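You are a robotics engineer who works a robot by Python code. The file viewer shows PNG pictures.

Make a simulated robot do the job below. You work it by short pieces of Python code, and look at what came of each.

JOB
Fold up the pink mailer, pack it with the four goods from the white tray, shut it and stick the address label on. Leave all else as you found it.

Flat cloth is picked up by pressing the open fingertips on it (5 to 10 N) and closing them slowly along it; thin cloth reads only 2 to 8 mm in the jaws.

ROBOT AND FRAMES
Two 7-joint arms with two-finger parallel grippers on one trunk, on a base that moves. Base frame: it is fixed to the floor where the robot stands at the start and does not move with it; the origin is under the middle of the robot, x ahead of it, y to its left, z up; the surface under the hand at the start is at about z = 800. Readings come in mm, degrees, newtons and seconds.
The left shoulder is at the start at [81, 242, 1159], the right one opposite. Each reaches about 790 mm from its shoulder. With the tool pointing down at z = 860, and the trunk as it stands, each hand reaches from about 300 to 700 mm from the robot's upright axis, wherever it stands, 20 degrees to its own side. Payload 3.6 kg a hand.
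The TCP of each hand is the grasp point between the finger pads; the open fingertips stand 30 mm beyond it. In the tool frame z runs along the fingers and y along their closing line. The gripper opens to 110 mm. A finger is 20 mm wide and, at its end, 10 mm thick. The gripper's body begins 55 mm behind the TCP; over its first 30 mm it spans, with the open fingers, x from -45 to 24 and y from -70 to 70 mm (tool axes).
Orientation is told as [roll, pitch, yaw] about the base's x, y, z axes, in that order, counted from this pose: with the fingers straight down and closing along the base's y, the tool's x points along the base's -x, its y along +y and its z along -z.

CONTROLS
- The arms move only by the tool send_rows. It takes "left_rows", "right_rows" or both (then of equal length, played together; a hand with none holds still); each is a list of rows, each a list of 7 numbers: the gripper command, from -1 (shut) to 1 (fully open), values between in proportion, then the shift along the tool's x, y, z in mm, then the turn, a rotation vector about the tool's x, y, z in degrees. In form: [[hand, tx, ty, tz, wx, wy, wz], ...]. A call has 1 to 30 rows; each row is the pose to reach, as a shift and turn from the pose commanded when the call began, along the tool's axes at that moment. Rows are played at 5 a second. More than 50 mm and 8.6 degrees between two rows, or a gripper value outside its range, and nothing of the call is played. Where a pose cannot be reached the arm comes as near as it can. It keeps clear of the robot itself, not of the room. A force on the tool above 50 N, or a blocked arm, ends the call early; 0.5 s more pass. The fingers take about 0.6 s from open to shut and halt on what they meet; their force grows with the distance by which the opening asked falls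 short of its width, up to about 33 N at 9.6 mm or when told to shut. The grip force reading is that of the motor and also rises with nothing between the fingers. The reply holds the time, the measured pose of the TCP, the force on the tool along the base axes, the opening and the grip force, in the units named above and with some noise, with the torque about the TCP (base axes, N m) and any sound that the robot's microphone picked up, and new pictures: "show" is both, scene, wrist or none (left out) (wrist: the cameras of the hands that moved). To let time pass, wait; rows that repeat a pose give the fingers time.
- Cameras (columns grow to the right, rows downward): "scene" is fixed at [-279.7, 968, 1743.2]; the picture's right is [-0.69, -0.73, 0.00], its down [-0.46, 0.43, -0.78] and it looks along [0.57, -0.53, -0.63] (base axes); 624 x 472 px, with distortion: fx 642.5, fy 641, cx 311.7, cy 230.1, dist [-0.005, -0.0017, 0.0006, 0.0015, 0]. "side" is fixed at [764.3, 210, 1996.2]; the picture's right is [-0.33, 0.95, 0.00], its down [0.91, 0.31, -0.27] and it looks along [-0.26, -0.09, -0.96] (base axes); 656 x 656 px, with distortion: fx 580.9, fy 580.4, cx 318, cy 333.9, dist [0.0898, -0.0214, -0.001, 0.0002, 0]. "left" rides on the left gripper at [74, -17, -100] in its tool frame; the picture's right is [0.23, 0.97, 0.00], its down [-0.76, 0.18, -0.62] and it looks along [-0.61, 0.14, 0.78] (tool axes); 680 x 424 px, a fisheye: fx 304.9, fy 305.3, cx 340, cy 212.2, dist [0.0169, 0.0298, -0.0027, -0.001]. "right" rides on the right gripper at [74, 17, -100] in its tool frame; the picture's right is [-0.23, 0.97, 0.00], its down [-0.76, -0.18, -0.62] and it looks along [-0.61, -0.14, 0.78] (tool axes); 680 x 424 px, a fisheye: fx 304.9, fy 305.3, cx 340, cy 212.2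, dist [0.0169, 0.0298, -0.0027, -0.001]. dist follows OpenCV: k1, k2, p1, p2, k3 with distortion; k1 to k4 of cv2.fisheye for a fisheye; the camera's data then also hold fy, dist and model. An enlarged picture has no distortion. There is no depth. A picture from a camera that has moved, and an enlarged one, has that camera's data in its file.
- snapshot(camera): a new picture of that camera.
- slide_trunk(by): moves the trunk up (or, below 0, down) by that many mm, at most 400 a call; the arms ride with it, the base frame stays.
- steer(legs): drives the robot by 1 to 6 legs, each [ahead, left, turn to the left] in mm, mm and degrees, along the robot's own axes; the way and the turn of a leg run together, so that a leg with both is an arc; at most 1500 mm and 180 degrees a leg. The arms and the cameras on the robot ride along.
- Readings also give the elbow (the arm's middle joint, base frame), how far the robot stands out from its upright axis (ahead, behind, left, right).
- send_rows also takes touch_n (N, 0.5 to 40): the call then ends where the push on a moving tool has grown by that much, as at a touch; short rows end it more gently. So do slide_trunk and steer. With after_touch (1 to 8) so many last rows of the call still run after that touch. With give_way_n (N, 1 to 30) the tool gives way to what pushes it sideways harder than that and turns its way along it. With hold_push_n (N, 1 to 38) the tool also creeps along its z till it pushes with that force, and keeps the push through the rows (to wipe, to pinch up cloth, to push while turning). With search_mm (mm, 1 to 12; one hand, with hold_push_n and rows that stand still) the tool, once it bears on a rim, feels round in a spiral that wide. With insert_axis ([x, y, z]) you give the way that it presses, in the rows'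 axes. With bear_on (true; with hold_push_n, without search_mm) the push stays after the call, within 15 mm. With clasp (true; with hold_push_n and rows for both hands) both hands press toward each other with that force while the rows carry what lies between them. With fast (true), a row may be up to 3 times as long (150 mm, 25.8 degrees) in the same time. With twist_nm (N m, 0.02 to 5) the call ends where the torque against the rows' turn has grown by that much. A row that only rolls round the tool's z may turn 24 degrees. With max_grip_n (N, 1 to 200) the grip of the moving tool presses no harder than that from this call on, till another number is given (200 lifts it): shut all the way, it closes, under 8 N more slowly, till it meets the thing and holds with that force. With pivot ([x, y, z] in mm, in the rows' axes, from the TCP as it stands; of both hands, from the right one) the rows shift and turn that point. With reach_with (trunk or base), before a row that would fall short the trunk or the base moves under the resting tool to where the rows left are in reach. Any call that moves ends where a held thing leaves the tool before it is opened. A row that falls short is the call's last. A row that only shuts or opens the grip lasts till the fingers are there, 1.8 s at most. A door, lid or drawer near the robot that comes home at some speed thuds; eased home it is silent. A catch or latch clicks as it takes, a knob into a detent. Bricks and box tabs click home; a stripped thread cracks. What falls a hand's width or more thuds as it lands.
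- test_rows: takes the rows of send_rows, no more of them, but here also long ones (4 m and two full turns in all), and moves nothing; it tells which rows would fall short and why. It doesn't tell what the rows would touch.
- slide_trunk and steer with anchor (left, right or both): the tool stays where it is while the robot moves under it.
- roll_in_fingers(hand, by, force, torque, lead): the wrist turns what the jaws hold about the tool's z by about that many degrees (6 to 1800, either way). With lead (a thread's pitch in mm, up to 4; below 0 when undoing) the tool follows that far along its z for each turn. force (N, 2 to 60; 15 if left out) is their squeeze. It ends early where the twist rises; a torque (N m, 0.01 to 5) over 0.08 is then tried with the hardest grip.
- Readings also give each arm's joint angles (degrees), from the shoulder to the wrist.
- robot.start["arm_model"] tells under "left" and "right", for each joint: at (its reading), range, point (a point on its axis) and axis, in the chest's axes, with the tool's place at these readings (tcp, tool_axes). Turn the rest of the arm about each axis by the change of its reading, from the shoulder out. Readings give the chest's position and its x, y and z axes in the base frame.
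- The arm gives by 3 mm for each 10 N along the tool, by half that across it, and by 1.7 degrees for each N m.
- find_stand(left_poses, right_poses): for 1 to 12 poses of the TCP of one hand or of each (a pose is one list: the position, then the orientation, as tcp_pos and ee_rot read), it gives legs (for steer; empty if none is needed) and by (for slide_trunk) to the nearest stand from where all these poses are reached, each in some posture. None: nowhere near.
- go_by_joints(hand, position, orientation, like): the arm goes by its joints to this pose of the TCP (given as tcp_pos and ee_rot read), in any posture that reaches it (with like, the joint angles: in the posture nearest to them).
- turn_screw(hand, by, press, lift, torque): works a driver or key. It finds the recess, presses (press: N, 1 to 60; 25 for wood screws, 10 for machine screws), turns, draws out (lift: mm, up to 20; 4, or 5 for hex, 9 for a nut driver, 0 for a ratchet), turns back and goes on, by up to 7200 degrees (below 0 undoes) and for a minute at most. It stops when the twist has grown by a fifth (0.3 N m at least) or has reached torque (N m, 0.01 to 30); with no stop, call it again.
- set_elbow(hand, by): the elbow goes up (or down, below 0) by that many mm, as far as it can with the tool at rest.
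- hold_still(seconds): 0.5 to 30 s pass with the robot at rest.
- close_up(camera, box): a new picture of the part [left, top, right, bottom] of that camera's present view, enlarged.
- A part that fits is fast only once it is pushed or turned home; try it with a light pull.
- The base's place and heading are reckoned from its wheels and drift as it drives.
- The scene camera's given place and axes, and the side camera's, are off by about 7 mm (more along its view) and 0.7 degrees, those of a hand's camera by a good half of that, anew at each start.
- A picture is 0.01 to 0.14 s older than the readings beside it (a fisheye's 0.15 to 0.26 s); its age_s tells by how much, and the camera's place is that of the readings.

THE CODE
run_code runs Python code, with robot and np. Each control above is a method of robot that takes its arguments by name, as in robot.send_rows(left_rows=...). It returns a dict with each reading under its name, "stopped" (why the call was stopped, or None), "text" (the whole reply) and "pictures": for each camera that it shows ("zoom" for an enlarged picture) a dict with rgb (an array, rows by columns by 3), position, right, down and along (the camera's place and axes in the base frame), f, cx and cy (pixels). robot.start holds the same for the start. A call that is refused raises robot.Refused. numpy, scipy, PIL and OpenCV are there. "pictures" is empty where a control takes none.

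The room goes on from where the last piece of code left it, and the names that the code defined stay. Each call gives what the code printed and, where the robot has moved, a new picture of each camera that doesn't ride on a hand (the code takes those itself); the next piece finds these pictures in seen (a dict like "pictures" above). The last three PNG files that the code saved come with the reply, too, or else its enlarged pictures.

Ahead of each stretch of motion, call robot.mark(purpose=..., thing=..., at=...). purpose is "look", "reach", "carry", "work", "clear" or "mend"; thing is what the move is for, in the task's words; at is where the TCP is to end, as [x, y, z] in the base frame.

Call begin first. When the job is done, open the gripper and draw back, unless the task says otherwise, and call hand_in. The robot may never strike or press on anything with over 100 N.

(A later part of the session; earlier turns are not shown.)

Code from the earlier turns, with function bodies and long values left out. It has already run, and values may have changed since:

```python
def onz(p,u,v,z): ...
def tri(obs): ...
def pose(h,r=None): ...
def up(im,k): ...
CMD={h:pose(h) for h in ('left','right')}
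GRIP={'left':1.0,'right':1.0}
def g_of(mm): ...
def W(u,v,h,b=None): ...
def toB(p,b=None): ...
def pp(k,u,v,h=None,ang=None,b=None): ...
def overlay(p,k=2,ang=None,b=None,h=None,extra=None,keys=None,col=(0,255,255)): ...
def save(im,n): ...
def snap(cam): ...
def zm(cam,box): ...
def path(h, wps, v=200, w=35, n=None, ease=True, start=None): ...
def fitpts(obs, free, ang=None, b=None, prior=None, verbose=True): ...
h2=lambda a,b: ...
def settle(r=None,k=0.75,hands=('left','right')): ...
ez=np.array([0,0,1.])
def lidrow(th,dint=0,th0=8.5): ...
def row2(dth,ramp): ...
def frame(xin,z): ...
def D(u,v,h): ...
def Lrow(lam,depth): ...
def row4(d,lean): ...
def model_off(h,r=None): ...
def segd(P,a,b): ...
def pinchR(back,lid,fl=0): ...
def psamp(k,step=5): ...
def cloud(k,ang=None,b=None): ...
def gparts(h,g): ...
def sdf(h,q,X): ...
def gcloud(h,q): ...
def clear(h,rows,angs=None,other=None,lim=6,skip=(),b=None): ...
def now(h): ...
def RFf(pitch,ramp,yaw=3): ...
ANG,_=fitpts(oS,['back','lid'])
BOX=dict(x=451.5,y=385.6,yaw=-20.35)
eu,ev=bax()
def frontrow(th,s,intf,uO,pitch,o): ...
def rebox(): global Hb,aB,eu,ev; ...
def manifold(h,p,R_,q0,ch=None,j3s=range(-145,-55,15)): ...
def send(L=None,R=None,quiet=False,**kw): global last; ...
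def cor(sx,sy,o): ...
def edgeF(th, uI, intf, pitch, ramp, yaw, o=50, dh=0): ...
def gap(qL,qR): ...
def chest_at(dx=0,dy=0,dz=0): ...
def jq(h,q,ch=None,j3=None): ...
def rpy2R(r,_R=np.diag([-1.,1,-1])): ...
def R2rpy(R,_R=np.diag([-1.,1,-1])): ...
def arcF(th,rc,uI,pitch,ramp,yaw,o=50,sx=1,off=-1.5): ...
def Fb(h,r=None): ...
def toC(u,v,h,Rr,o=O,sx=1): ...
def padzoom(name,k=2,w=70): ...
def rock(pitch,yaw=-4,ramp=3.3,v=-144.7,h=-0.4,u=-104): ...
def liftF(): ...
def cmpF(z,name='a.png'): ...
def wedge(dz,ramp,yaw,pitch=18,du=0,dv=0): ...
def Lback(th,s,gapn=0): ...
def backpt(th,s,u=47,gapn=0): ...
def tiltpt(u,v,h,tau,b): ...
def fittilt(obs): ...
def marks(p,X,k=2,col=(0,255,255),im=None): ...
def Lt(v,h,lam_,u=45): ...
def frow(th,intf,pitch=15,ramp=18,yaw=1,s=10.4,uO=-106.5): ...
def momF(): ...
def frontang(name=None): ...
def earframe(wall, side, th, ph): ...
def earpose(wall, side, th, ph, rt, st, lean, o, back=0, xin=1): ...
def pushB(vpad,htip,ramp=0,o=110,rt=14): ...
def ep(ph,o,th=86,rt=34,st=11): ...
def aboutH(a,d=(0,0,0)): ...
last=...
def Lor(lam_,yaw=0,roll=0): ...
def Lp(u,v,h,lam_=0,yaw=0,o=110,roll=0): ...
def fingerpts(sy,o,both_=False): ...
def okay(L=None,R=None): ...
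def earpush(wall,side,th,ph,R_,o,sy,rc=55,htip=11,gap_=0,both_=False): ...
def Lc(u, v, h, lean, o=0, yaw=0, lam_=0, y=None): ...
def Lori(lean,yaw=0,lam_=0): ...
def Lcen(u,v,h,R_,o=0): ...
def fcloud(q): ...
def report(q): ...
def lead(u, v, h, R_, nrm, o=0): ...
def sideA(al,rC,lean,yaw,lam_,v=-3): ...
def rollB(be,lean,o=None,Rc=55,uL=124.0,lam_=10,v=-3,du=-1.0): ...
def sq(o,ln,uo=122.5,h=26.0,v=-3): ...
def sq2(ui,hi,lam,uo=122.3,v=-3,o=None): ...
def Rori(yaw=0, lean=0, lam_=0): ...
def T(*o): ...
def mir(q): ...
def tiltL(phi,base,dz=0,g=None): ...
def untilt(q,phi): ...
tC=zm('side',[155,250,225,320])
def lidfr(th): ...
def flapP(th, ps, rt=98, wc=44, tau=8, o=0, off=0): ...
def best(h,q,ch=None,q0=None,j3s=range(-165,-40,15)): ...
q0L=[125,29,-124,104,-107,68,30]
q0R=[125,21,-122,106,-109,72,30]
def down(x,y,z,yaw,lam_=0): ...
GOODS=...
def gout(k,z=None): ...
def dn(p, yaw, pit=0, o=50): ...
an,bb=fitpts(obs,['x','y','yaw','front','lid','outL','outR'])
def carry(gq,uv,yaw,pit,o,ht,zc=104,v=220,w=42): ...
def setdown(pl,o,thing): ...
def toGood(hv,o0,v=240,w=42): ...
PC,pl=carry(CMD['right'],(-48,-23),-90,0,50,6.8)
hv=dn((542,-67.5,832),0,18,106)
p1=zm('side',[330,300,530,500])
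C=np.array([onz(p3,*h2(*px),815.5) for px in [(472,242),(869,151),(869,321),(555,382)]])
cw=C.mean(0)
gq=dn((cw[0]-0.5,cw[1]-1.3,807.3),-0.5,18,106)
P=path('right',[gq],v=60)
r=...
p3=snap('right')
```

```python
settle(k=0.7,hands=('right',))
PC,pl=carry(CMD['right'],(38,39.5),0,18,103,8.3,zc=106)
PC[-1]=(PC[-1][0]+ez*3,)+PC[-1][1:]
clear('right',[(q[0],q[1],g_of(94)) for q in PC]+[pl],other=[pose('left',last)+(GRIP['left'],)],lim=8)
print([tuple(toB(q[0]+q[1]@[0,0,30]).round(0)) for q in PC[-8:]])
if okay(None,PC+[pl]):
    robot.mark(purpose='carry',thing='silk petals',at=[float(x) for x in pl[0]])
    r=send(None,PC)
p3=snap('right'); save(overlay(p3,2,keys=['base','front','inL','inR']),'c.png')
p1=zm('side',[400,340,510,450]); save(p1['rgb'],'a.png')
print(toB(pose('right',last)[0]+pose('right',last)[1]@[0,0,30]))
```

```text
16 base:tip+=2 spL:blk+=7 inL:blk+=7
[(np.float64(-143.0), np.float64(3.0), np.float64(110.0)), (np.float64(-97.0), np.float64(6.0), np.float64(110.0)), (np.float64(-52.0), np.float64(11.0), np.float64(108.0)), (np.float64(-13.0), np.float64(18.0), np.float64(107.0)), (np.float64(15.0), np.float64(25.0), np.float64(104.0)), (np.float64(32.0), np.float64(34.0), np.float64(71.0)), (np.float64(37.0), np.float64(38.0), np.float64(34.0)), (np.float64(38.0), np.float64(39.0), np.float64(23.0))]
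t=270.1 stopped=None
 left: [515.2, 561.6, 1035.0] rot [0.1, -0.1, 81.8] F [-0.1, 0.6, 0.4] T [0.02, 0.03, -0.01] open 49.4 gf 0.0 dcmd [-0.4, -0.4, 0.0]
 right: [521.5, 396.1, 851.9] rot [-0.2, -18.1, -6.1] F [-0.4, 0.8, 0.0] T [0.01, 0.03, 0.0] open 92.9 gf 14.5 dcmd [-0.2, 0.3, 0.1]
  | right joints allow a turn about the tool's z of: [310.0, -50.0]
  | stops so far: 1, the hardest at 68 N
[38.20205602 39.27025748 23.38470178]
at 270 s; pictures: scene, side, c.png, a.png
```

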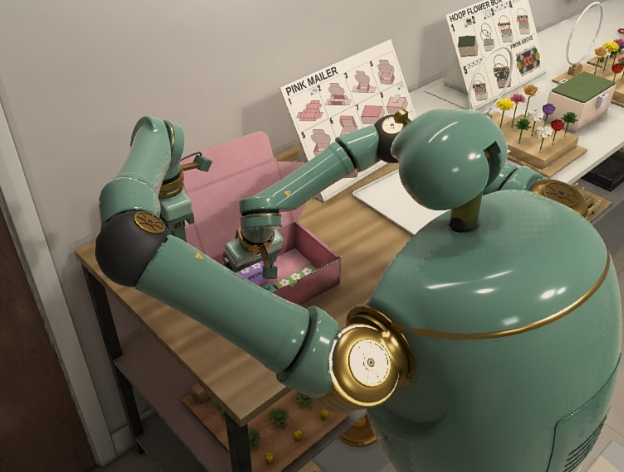

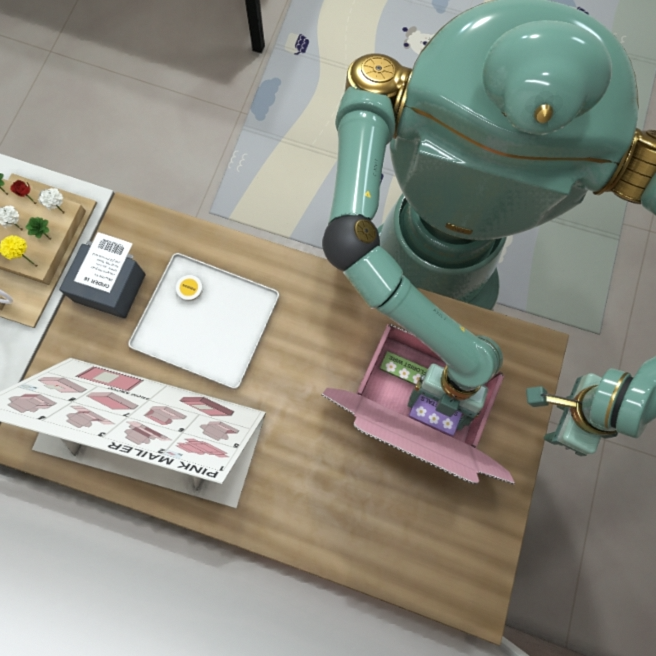

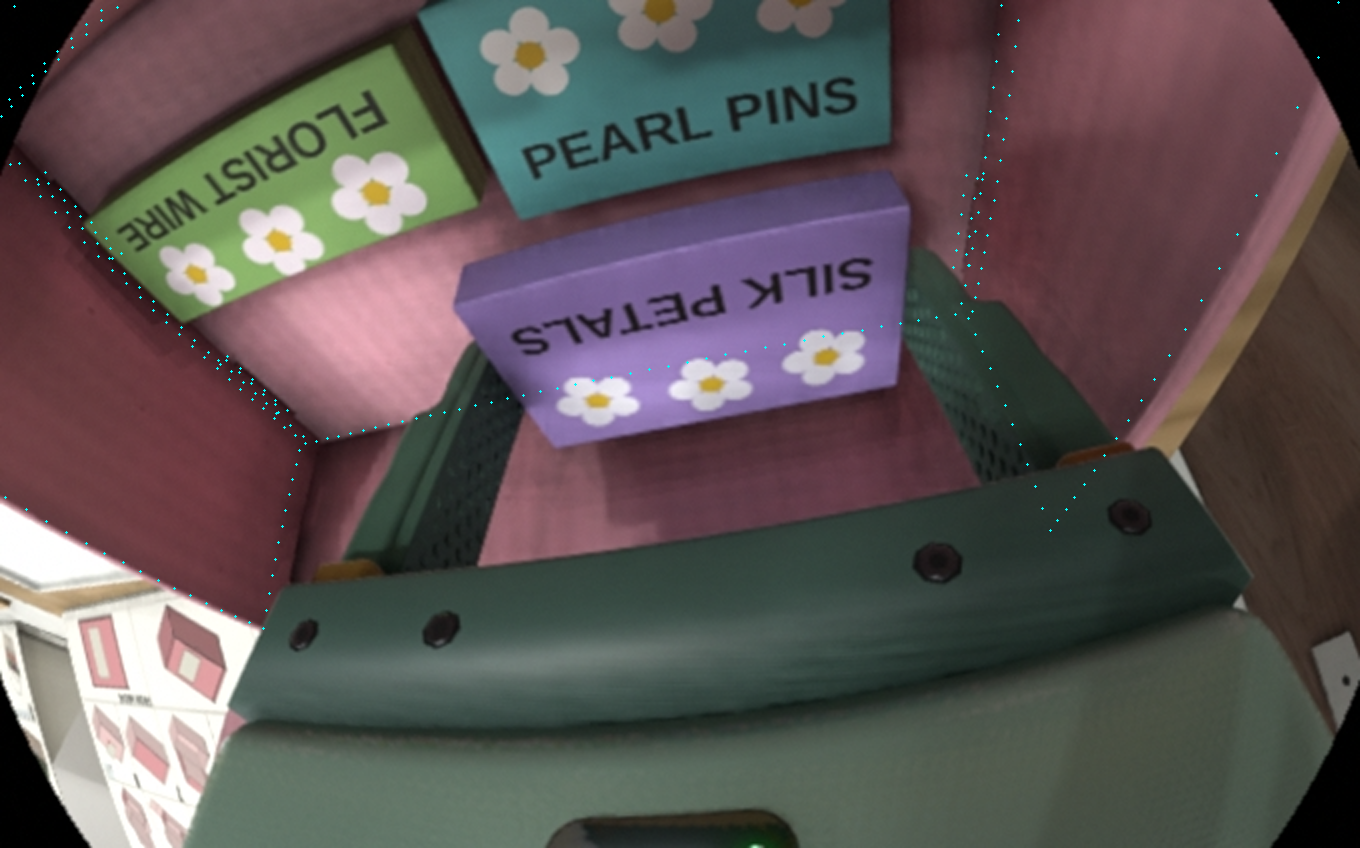

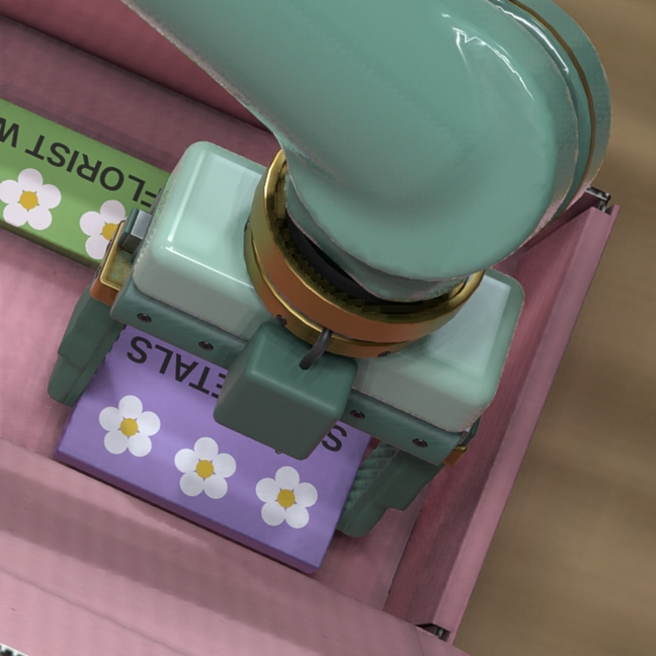

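```python
print('petals front edge',toB(onz(p3,*h2(456,305),831.6)).round(1),toB(onz(p3,*h2(909,207),831.6)).round(1),'pins back',toB(onz(p3,*h2(520,219),813.7)).round(1),toB(onz(p3,*h2(890,143),813.7)).round(1))
print('petals back edge (side cam)',toB(onz(p1,59,449,831.6)).round(1),toB(onz(p1,313,564,831.6)).round(1))
GOODS['ribbon']['c']=(437,-176)
hv=dn((437,-176,830),-50,14,74)
print(best('right',hv,None,[125,54,-122,86,-100,65,-150],j3s=(-135,-120,-105,-90)))
r=setdown(pl,103,'silk petals')
if r['right_opening']>99:
    P=toGood(hv,103); clear('right',P,other=[pose('left',last)+(GRIP['left'],)],lim=6)
    if okay(None,P+[dn((437,-176,806.5),-50,14,74)]):
        robot.mark(purpose='reach',thing='ribbon',at=[float(x) for x in hv[0]])
        r=send(None,P)
p3=snap('right'); save(overlay(p3,2,keys=['base'],extra=np.vstack([gout(k) for k in ('ribbon',)])),'c.png')
p1=zm('side',[330,300,530,500]); save(p1['rgb'],'a.png')
```

```text
petals front edge [-6.9  9.4 31.6] [85.9  9.  31.6] pins back [ 7.6  5.2 13.7] [87.8  5.6 13.7]
petals back edge (side cam) [-9.4 65.  31.6] [81.2 64.6 31.6]
(np.float64(31.80480600553753), array([ 110.,   82., -105.,  103., -132.,   92., -133.]), array([ 110., -212., 1093.]))
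t=271.8 stopped=stopped in row 5 (right hand): the force on the tool changed by as much as was asked; the commanded pose now lies on the row's line, as far along as the tool got
 left: [514.9, 560.6, 1033.4] rot [0.1, -0.1, 81.8] F [-0.1, 0.3, 0.2] T [0.01, 0.02, -0.01] open 49.4 gf 0.0 dcmd [-0.7, -1.4, -1.6]
 right: [522.2, 394.3, 835.4] rot [-0.2, -17.9, -6.7] F [0.7, 0.4, -1.0] T [0.01, -0.01, 0.03] open 92.9 gf 14.1 dcmd [0.0, 0.0, 0.0]
  | right joints allow a turn about the tool's z of: [310.0, -50.0]
  | stops so far: 1, the hardest at 68 N
  | stopped in row 5 (right hand): the force on the tool changed by as much as was asked; the commanded pose now lies on the row's line, as far along as the tool got
open 102.9 [37.7 30.9 36.1] [ 0.4  0.1 -0.3]
t=277.7 stopped=None
 left: [515.0, 560.4, 1033.4] rot [0.1, -0.1, 81.8] F [0.0, -0.5, 0.0] T [0.02, 0.01, -0.02] open 49.4 gf 0.0 dcmd [-0.6, -1.6, -1.6]
 right: [430.4, -169.2, 858.6] rot [0.4, -13.7, -50.2] F [0.3, -0.4, -0.8] T [0.0, 0.01, 0.03] open 74.8 gf 0.1 dcmd [-1.9, 1.2, -0.5]
  | right joints allow a turn about the tool's z of: [300.0, -40.0]
  | stops so far: 1, the hardest at 68 N
at 278 s; pictures: scene, side, c.png, a.png
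```

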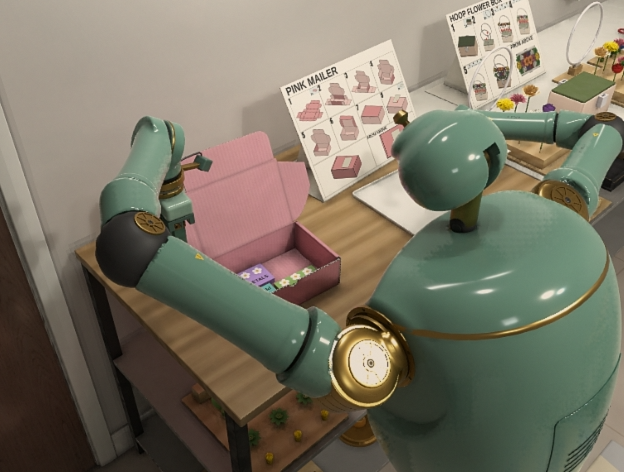

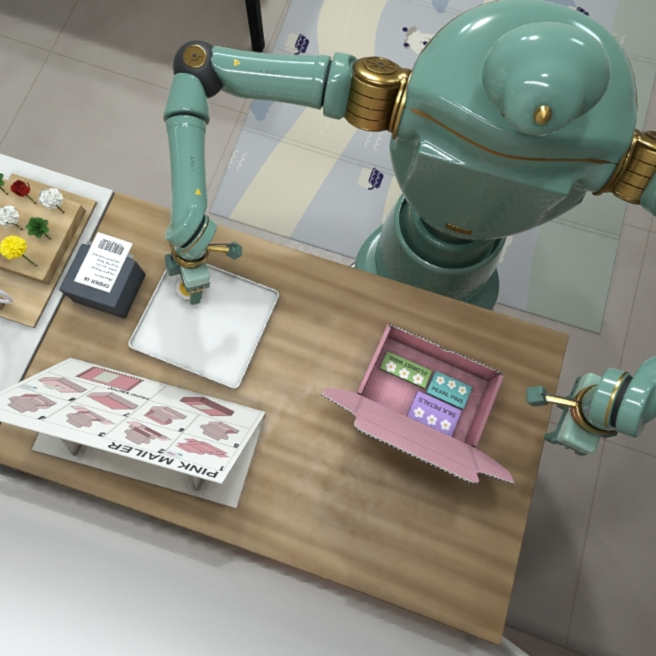

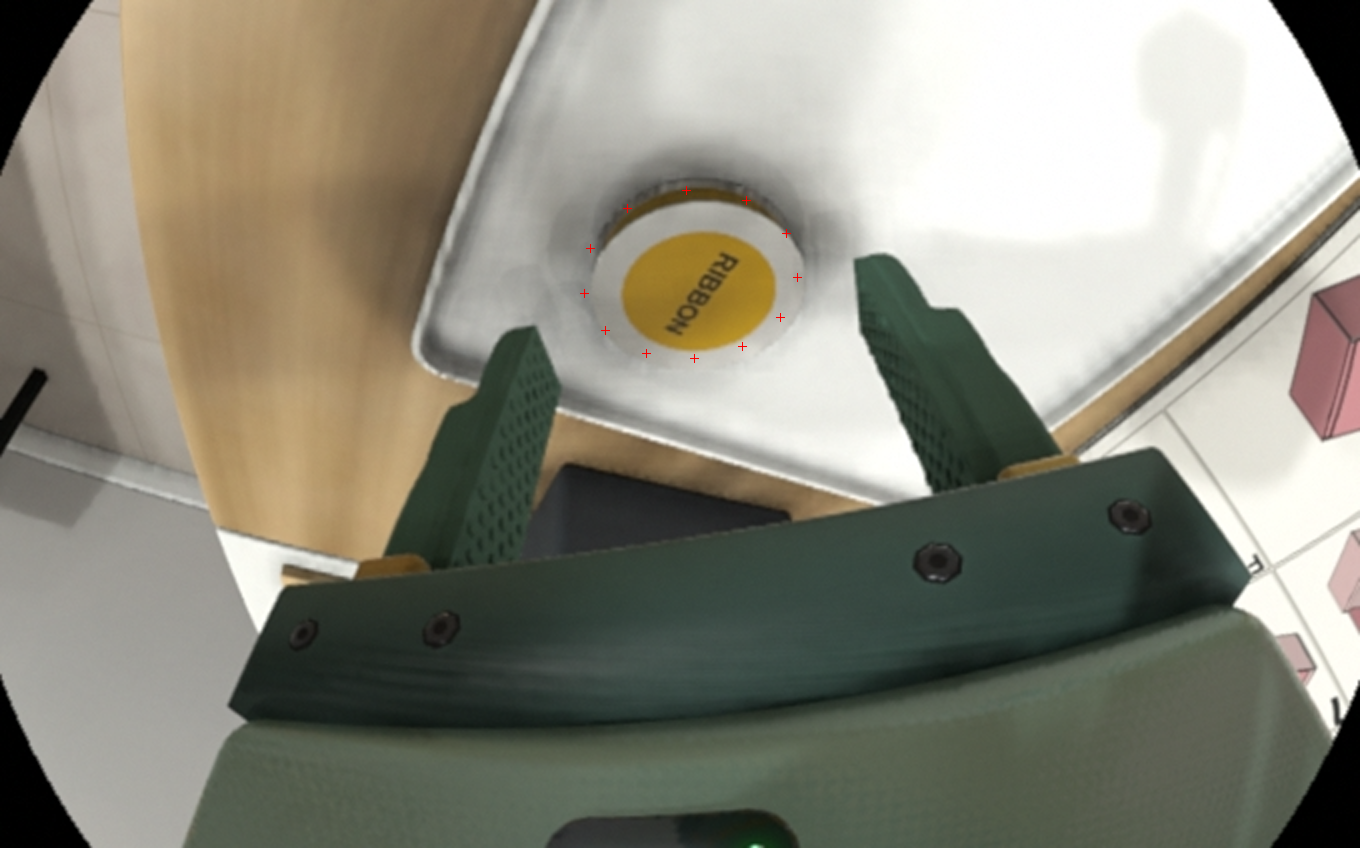

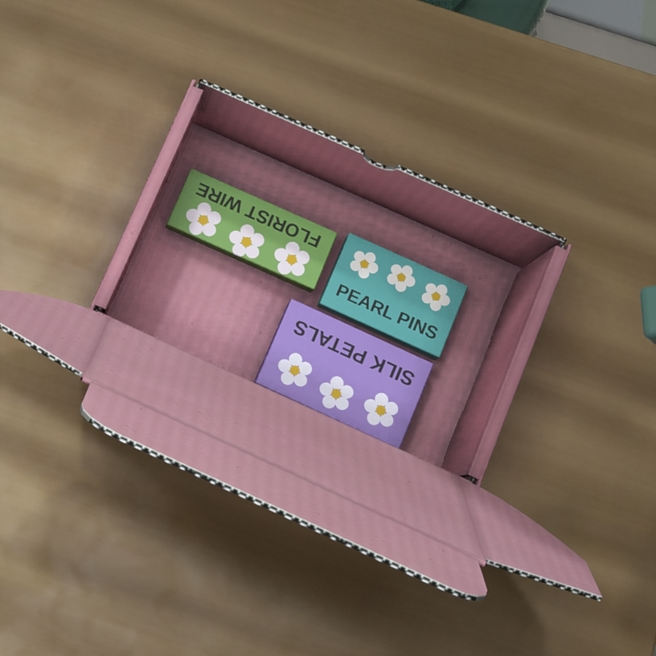

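```python
X,e=tri([(p3,*h2(699,291)),(tC,316,349)]); print(X.round(1),e, onz(p3,*h2(699,291),814).round(1))
cw=onz(p3,*h2(699,291),814.5); gq=dn((cw[0]-0.3,cw[1]+0.3,806.0),-50,14,74)
settle(k=0.8,hands=('right',))
robot.mark(purpose='reach',thing='ribbon',at=[float(x) for x in gq[0]])
P=path('right',[gq],v=60)
if okay(None,P):
    r=send(None,P)
    if not r['stopped'] and r['right_ft_force'][2]<6 and r['right_tcp_pos'][2]<837.5:
        r=send(None,[(gq[0],gq[1],-1)],max_grip_n=12)
p3=snap('right'); save(up(p3['rgb'],2),'c.png')
```

```text
[ 437.  -173.8  819.6] [0.8193545505991541, 0.8193545505991532] [ 439.7 -176.7  814. ]
t=278.6 stopped=None
 left: [514.9, 560.4, 1033.6] rot [0.1, -0.1, 81.8] F [0.1, 0.6, 0.1] T [0.0, -0.01, -0.03] open 49.4 gf 0.0 dcmd [-0.7, -1.6, -1.4]
 right: [434.0, -169.6, 836.1] rot [-0.2, -14.3, -50.1] F [0.3, 0.3, 1.7] T [-0.02, -0.01, -0.01] open 74.8 gf 0.0 dcmd [-0.5, 0.9, 1.0]
  | right joints allow a turn about the tool's z of: [300.0, -50.0]
  | stops so far: 1, the hardest at 68 N
t=280.7 stopped=None
 left: [515.1, 560.4, 1033.3] rot [0.1, -0.1, 81.8] F [-1.3, 0.0, 0.9] T [0.02, 0.01, 0.0] open 49.4 gf 0.0 dcmd [-0.5, -1.6, -1.7]
 right: [434.1, -169.6, 836.1] rot [-0.1, -13.9, -50.2] F [-0.6, -0.4, 0.3] T [0.02, -0.01, 0.01] open 54.6 gf 9.8 dcmd [-0.4, 0.9, 1.0]
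  | left_mean force: [0.37, -0.16, 0.16]
  | right_mean force: [-0.04, -0.41, 0.96]
  | right joints allow a turn about the tool's z of: [300.0, -50.0]
  | stops so far: 1, the hardest at 68 N
at 281 s; pictures: scene, side, c.png
```

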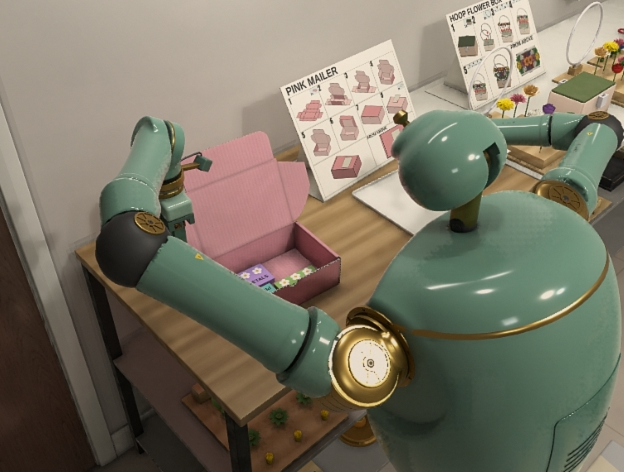

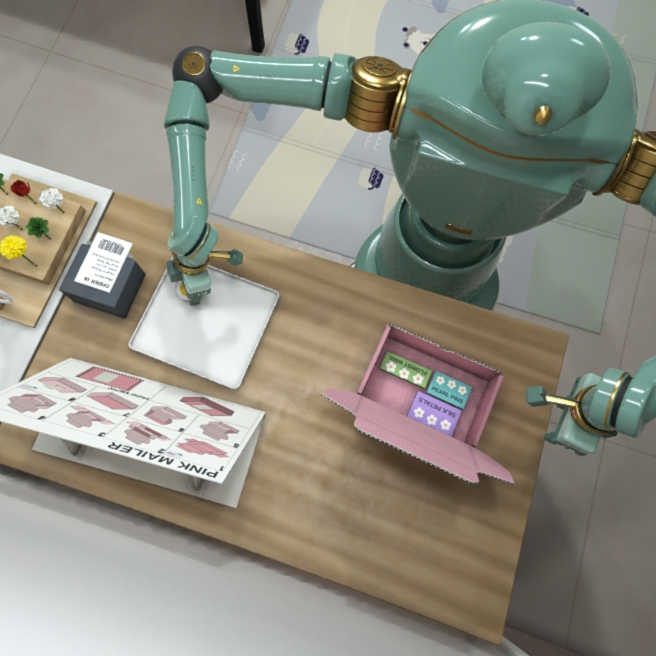

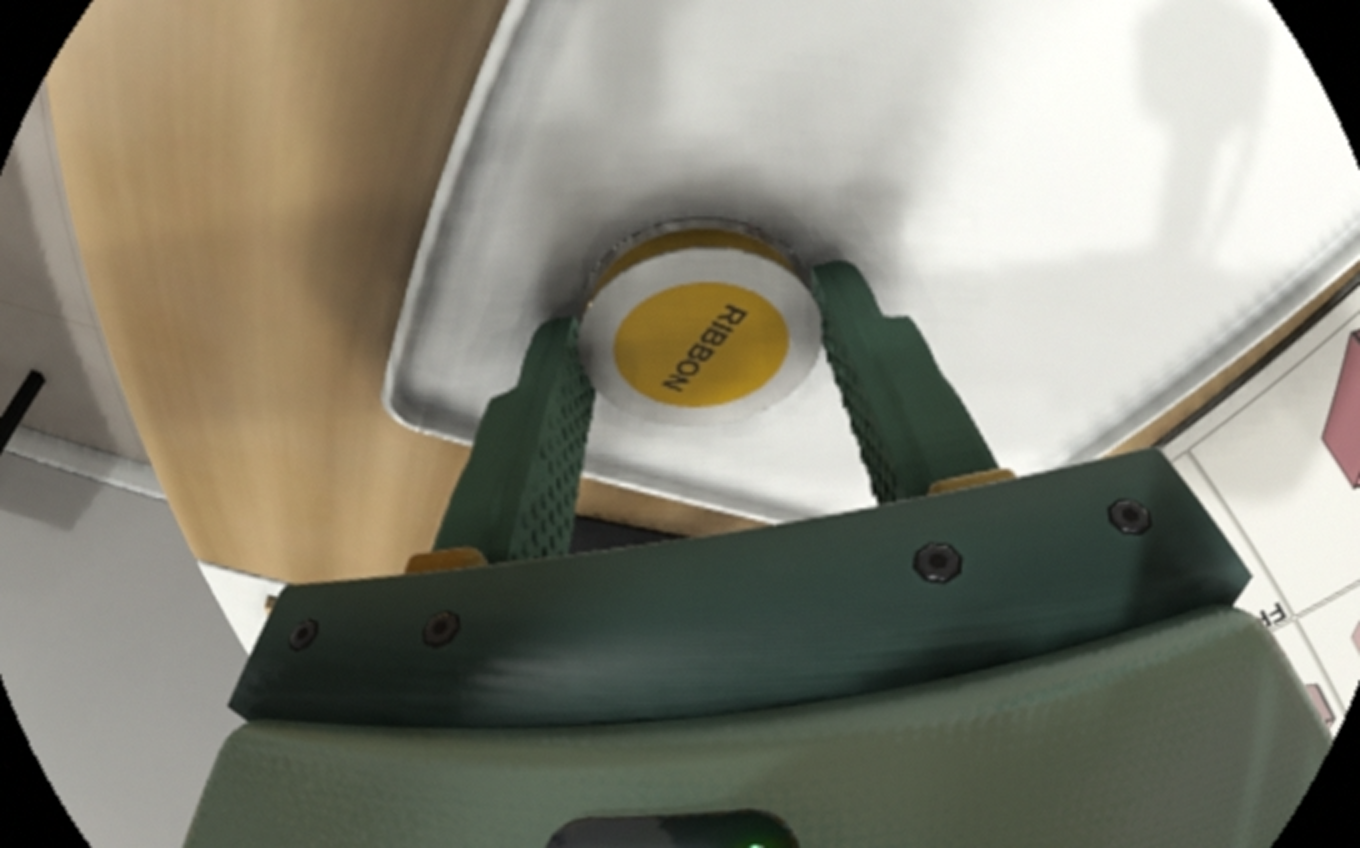

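```python
settle(k=0.7,hands=('right',))
PC,pl=carry(CMD['right'],(-57,37),0,14,65,7.6,zc=106)
PC[-1]=(PC[-1][0]+ez*4,)+PC[-1][1:]
clear('right',[(q[0],q[1],g_of(55)) for q in PC]+[pl],other=[pose('left',last)+(GRIP['left'],)],lim=8)
print([tuple(toB(q[0]+q[1]@[0,0,30]).round(0)) for q in PC[-8:]])
if okay(None,PC+[pl]):
    robot.mark(purpose='carry',thing='ribbon',at=[float(x) for x in pl[0]])
    r=send(None,PC)
p3=snap('right'); save(overlay(p3,2,keys=['base','front','inL','inR']),'c.png')
print(toB(pose('right',last)[0]+pose('right',last)[1]@[0,0,30]))
```

```text
17 base:tip+=2 spR:palm=6 inR:palm=6
[(np.float64(-217.0), np.float64(2.0), np.float64(110.0)), (np.float64(-176.0), np.float64(3.0), np.float64(110.0)), (np.float64(-129.0), np.float64(8.0), np.float64(109.0)), (np.float64(-86.0), np.float64(16.0), np.float64(107.0)), (np.float64(-63.0), np.float64(24.0), np.float64(104.0)), (np.float64(-57.0), np.float64(32.0), np.float64(68.0)), (np.float64(-57.0), np.float64(36.0), np.float64(32.0)), (np.float64(-57.0), np.float64(37.0), np.float64(24.0))]
t=285.0 stopped=None
 left: [515.0, 560.7, 1033.3] rot [0.1, -0.1, 81.8] F [0.3, 0.1, -0.6] T [-0.01, 0.02, -0.01] open 49.4 gf 0.1 dcmd [-0.6, -1.3, -1.7]
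 right: [509.9, 301.8, 849.7] rot [0.0, -14.1, -6.7] F [0.1, 0.0, -0.6] T [0.01, 0.04, 0.03] open 54.6 gf 9.5 dcmd [-0.8, 0.3, -3.0]
  | right joints allow a turn about the tool's z of: [310.0, -50.0]
  | stops so far: 1, the hardest at 68 N
[-56.78490615  36.21860095  20.60383954]
at 285 s; pictures: scene, side, c.png
```

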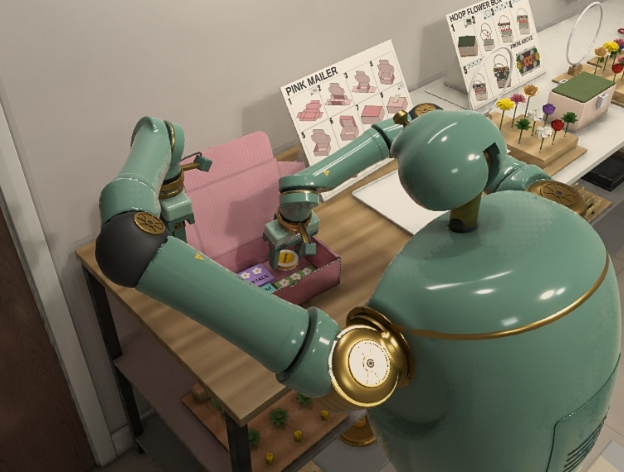

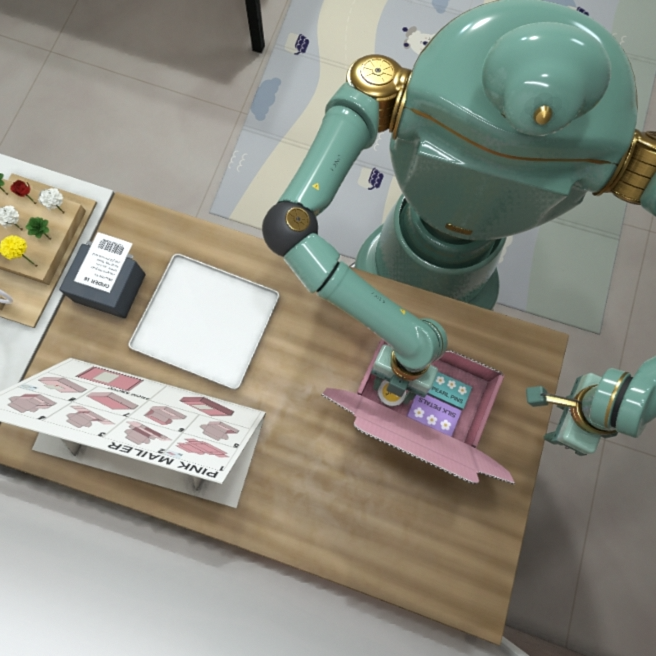

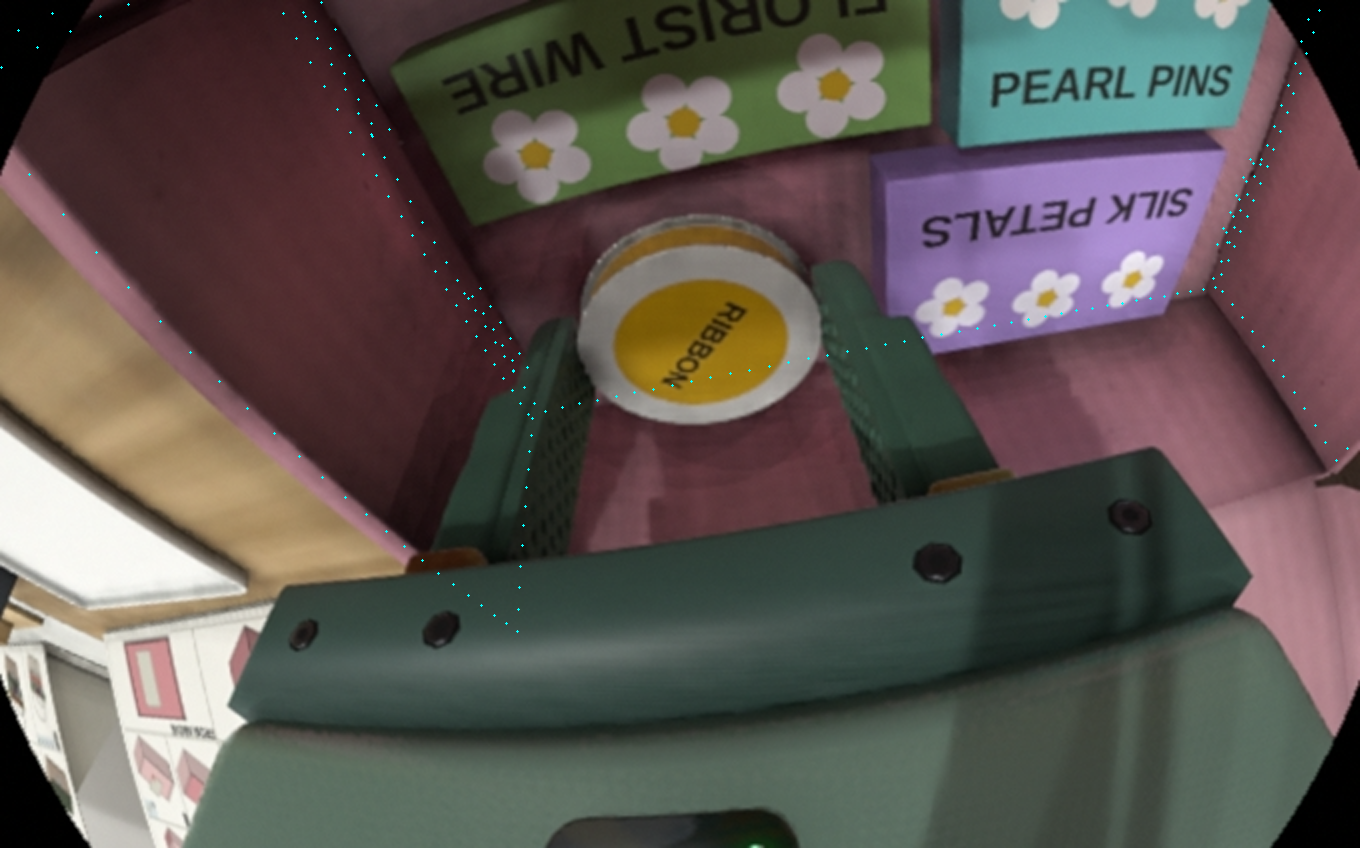

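```python
pl=dn(W(-55.5,37,7.6),BOX['yaw'],14,65)
r=setdown(pl,65,'ribbon')
ANG['lid']=an['lid']
def lidfr(th):
    t=np.radians(th); return -ev*np.cos(t)+ez*np.sin(t), -ev*np.sin(t)-ez*np.cos(t)
HV=77.0
def flapP(th,ps,rt=104,wc=42,tau=2,o=0,off=0):
    rr,nn=lidfr(th); p=np.radians(ps); w=eu*np.cos(p)+nn*np.sin(p); t=-eu*np.sin(p)+nn*np.cos(p); a=np.radians(tau)
    R_=frame(-w,-(rr*np.cos(a)+w*np.sin(a))); tip=W(110,HV,76.5)+rr*rt+w*wc+t*off
    return (tip-30*R_[:,2],R_,g_of(o))
def strad(tl,tt,o,gp=0,up_=0):
    R_=flapP(tt,0)[1]; rr,nn=lidfr(tl); C=W(110,HV,76.5)+rr*128+eu*42.8-nn*1.5; s=np.sign(R_[:,1]@ev)
    return (C-R_@np.array([0,s*(o/2-gp),6+up_]),R_,g_of(o))
def angs_for(th,ps=0,phi=0): return dict(ANG,lid=90-th+(90-ANG['back']),flL=ps,flR=ps,tuck=phi)
TH0=180-ANG['back']-ANG['lid']; print(TH0)
s_hi=strad(TH0,78,52,16,46); s_lo=strad(TH0,78,52,16,0)
for nm,q in (('hi',s_hi),('lo',s_lo),('95',strad(95,95,8))): print(nm,toB(q[0]).round(0),best('left',q,None,q0L)[:2],best('right',mir(q),None,q0R)[:2])
c=CMD['right']
w1=(c[0]+ez*48-ev*8,c[1],g_of(62)); w2=(c[0]+ez*100-ev*18-eu*8,Rori(-12,0,13),g_of(58))
w3=(W(-125,45,232),Rori(-72,0,12),g_of(52)); m_hi=mir(s_hi)
PR=path('right',[w1,w2,w3,(m_hi[0]+ez*5-ev*18,m_hi[1],m_hi[2]),m_hi],v=200,w=42)
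settle(hands=('left',))
PL=path('left',[s_hi],n=8); PL=[CMD['left']+(GRIP['left'],)]*(len(PR)-8)+PL
clear('right',PR+[mir(s_lo)],other=PL,lim=10); print('--'); clear('left',PL+[s_lo],lim=10); print(okay(PL+[s_lo],PR+[mir(s_lo)]),len(PR))
```

```text
t=286.5 stopped=stopped in row 4 (right hand): the force on the tool changed by as much as was asked; the commanded pose now lies on the row's line, as far along as the tool got
 left: [514.7, 559.8, 1033.6] rot [0.1, -0.1, 81.8] F [-1.2, 0.3, -0.4] T [-0.01, 0.02, 0.0] open 49.4 gf 0.0 dcmd [-0.9, -2.2, -1.4]
 right: [511.7, 302.2, 836.3] rot [0.0, -13.9, -6.2] F [-0.5, -0.2, -0.3] T [0.03, 0.01, 0.01] open 54.6 gf 9.6 dcmd [0.0, 0.0, 0.0]
  | right joints allow a turn about the tool's z of: [310.0, -50.0]
  | stops so far: 1, the hardest at 68 N
  | stopped in row 4 (right hand): the force on the tool changed by as much as was asked; the commanded pose now lies on the row's line, as far along as the tool got
open 64.4 [-56.9  30.3  34.6] [-0.6  0.3  0.7]
113.98833637341994
hi [155. 110. 242.] (np.float64(43.141369981046424), array([ 119.,   23.,  -90.,   63., -121.,  110.,  -92.])) (np.float64(40.8950119222138), array([ 129.,   24., -105.,   75., -107.,  100.,  -66.]))
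lo [153. 119. 197.] (np.float64(42.58347662017934), array([ 114.,   23.,  -90.,   63., -121.,  105.,  -90.])) (np.float64(42.0), array([ 124.,   24., -105.,   75., -109.,   96.,  -63.]))
95 [153.  86. 210.] (np.float64(39.47885084078909), array([ 122.,   16., -105.,   51., -107.,  120., -104.])) (np.float64(42.0), array([ 124.,   20., -105.,   66., -102.,  113.,  -77.]))
--
True 15
at 287 s; pictures: scene, side
```

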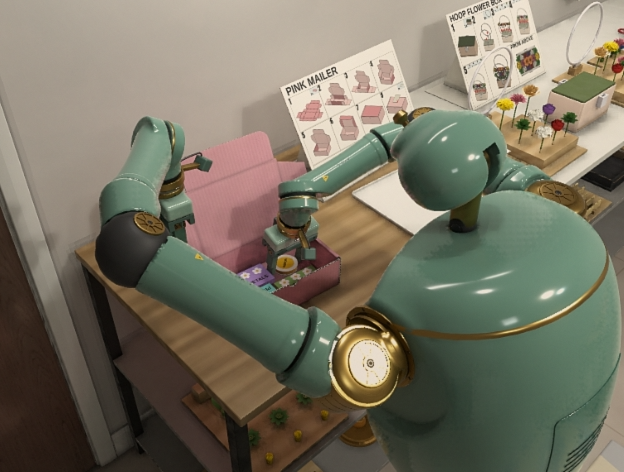

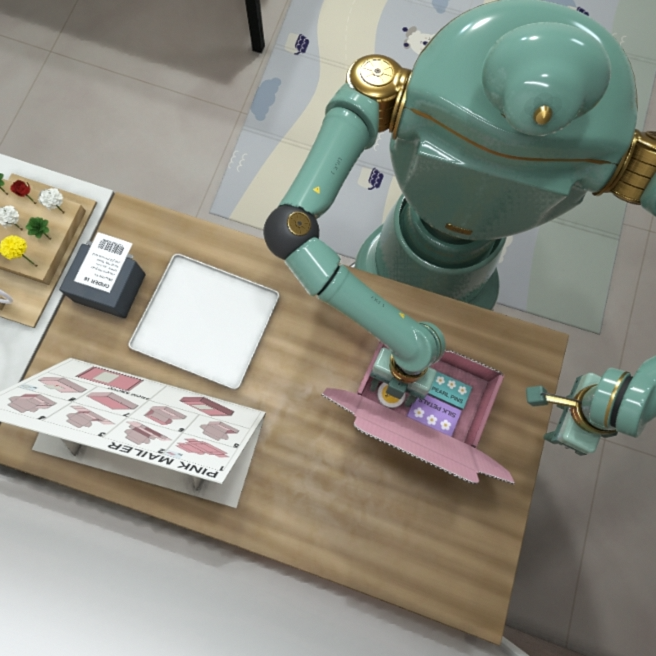

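```python
m_lo=mir(s_lo)
PR=path('right',[w1,w2,w3,(m_hi[0]+ez*5-ev*18,m_hi[1],m_hi[2]),(m_hi[0]-ez*4,m_hi[1],m_hi[2]),m_lo],v=190,w=42)
PL=path('left',[(s_hi[0]+ez*3-ev*18,s_hi[1],s_hi[2]),(s_hi[0]-ez*4,s_hi[1],s_hi[2]),s_lo],n=10); PL=[CMD['left']+(GRIP['left'],)]*(len(PR)-len(PL))+PL
clear('right',PR,other=PL,lim=9); print('--'); clear('left',PL,lim=9)
if okay(PL,PR):
    robot.mark(purpose='reach',thing='pink mailer (lid side flaps)',at=[float(x) for x in m_lo[0]])
    r=send(PL,PR); print(Fb('left'),Fb('right'))
ks=['lid','flL','flR','tuck']
p3=snap('right'); p4=snap('left'); save(overlay(p3,2,keys=ks),'c.png'); save(overlay(p4,2,keys=ks),'b.png')
p1=zm('side',[300,290,560,550]); save(overlay(p1,1,keys=ks),'a.png')
```

```text
--
t=290.9 stopped=None
 left: [621.6, 500.5, 996.7] rot [-11.7, 2.0, 83.3] F [0.5, 0.1, 0.2] T [0.0, -0.03, 0.0] open 51.9 gf 0.1 dcmd [-1.5, 0.3, 0.1]
 right: [590.0, 196.1, 996.4] rot [12.0, 1.9, -95.9] F [-0.1, 0.0, -0.5] T [-0.03, -0.01, -0.02] open 51.8 gf 0.0 dcmd [0.9, 0.0, -0.2]
  | left joints allow a turn about the tool's z of: [80.0, -260.0]
  | right joints allow a turn about the tool's z of: [260.0, -100.0]
  | stops so far: 1, the hardest at 68 N
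[0.2 0.5 0.2] [-0.  -0.1 -0.5]
at 291 s; pictures: scene, side, c.png, b.png, a.png
```

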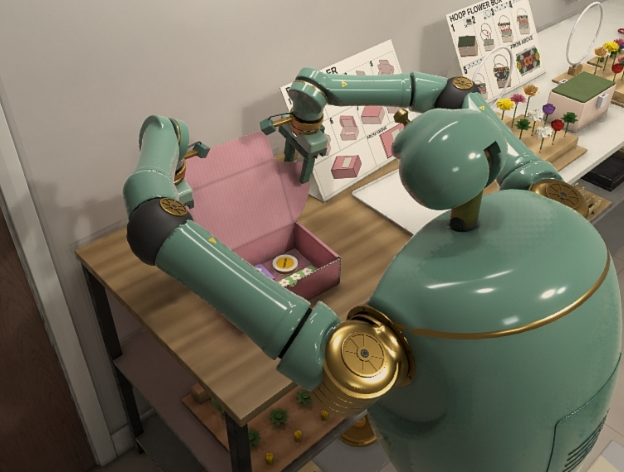

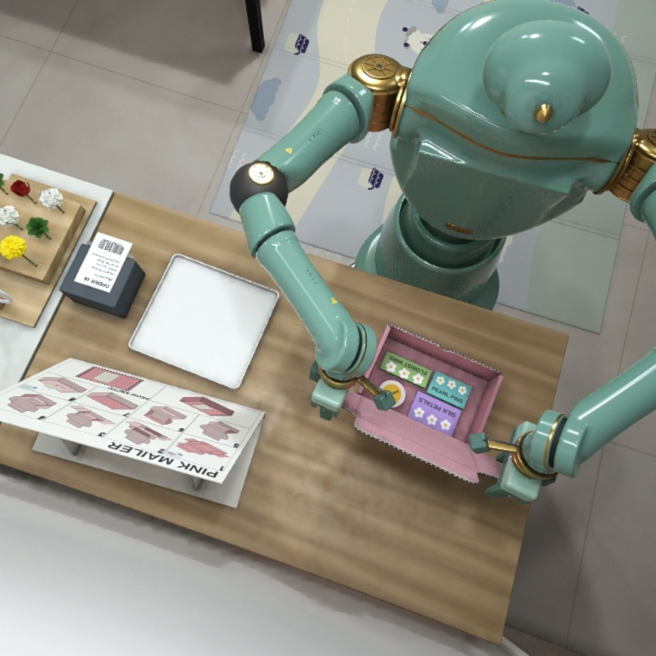

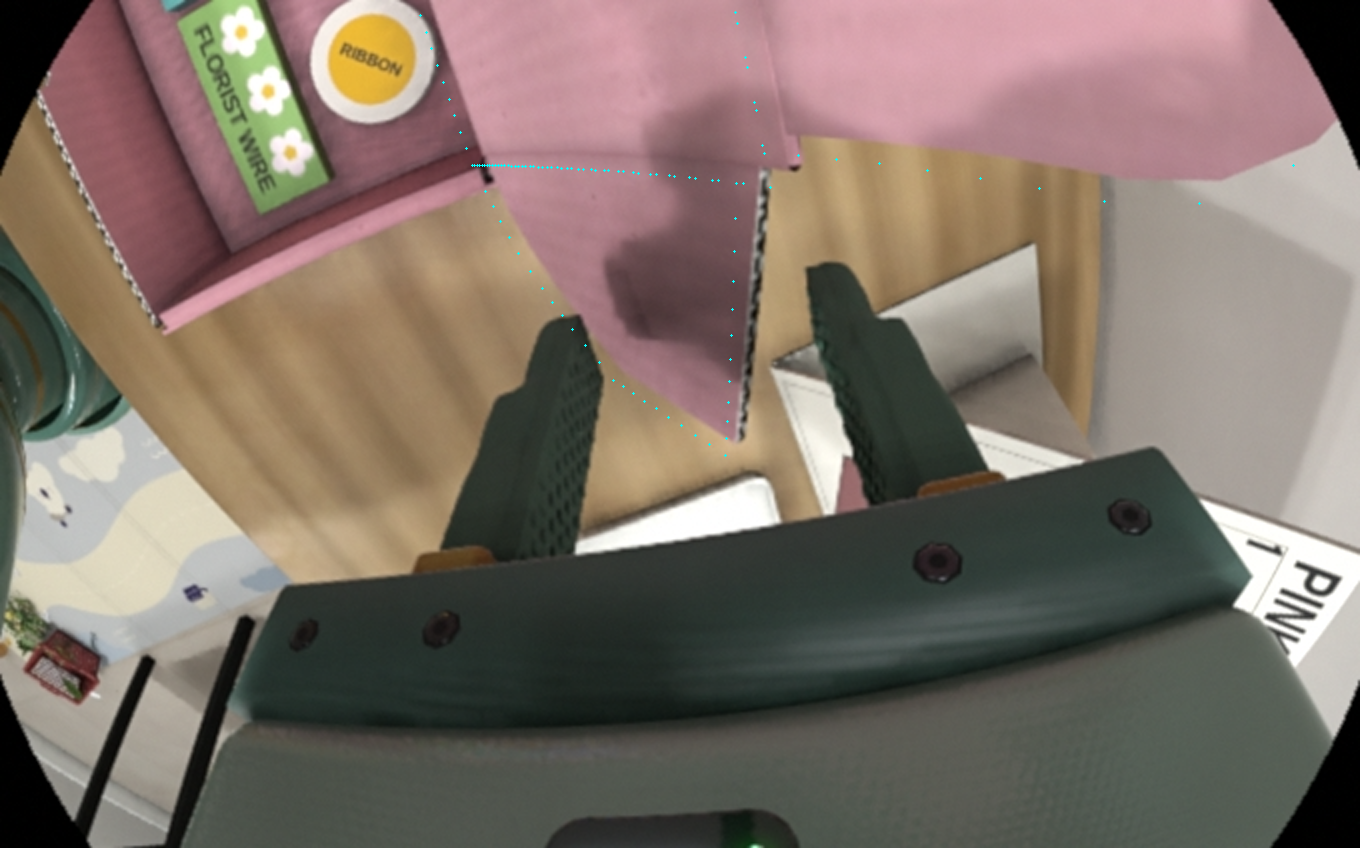

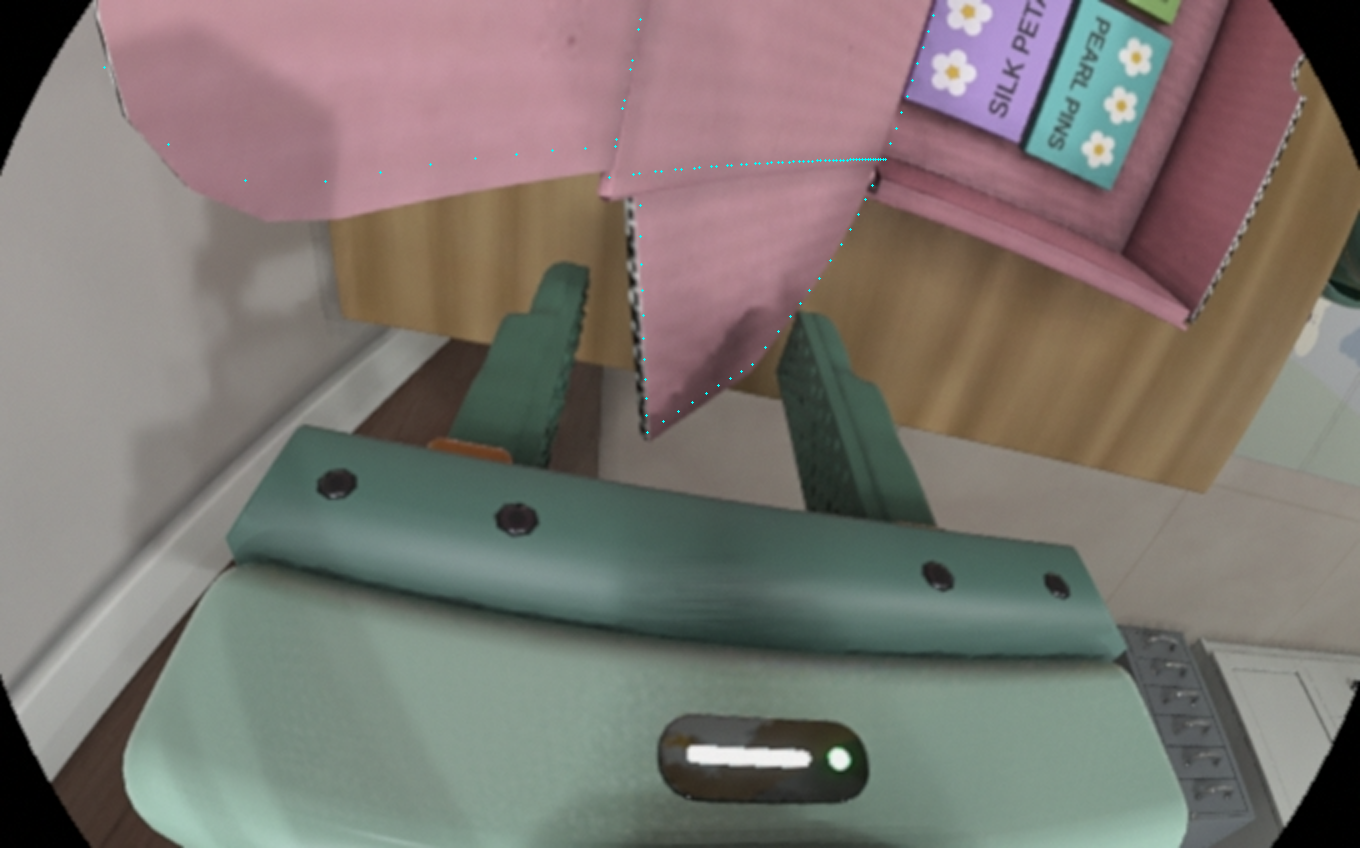

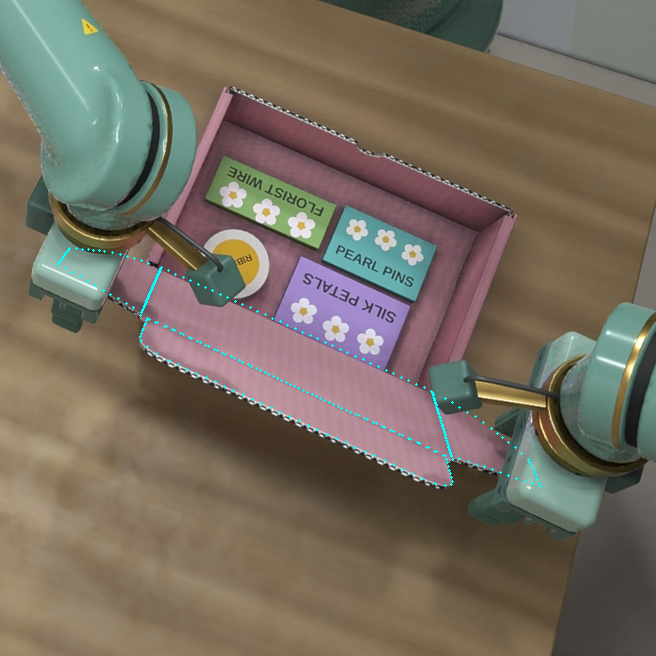

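```python
oR=[(p3,h2(765,172),'flR',(-110,294)),(p3,h2(740,440),'flR',(-175.5,271)),(p3,h2(797,168),'lid',(-110,301.5)),(p3,h2(489,178),'back',(-117.5,151.3)),(p3,h2(166,332),'outR',(-196.5,-77.5)),(p3,h2(158,322),'front',(-117.5,-151.3))]
oL=[(p4,h2(630,197),'flL',(110,294)),(p4,h2(648,438),'flL',(175.5,271)),(p4,h2(606,197),'lid',(110,301.5)),(p4,h2(876,185),'back',(117.5,151.3)),(p4,h2(1187,328),'outL',(196.5,-77.5)),(p4,h2(1193,320),'front',(117.5,-151.3))]
an,bb=fitpts(oR+oL,['x','y','yaw','lid','flL','flR'])
for o,nm in ((oR,'R'),(oL,'L')):
    for p,px,k,uv in o[:3]:
        X=pp(k,uv[0],uv[1],1.5,an,bb); print(nm,k,uv,toB(X).round(1),(toB(onz(p,*px,X[2]))-toB(X)).round(1))
```

```text
{'x': 490.5, 'y': 363.0, 'yaw': -5.8, 'lid': -22.2, 'flL': 1.0, 'flR': -0.2} res mm [2.9 0.1 1.8 2.3 2.5 1.7 1.1 1.5 0.9 3.4 2.3 0.9]
R flR (-110, 294) [-106.8  136.7  207.9] [-2.5  1.7  0. ]
R flR (-175.5, 271) [-172.4  128.6  186.6] [-0.1  0.   0. ]
R lid (-110, 301.5) [-106.8  139.7  214.8] [-1.3  1.4  0. ]
L flL (110, 294) [113.2 134.7 207.9] [ 1.1 -0.2  0. ]
L flL (175.5, 271) [178.6 124.  187.2] [-1.8 -0.2  0. ]
L lid (110, 301.5) [113.2 137.6 214.8] [ 0. -1.  0.]
at 291 s; pictures: none, as the robot has not moved
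```

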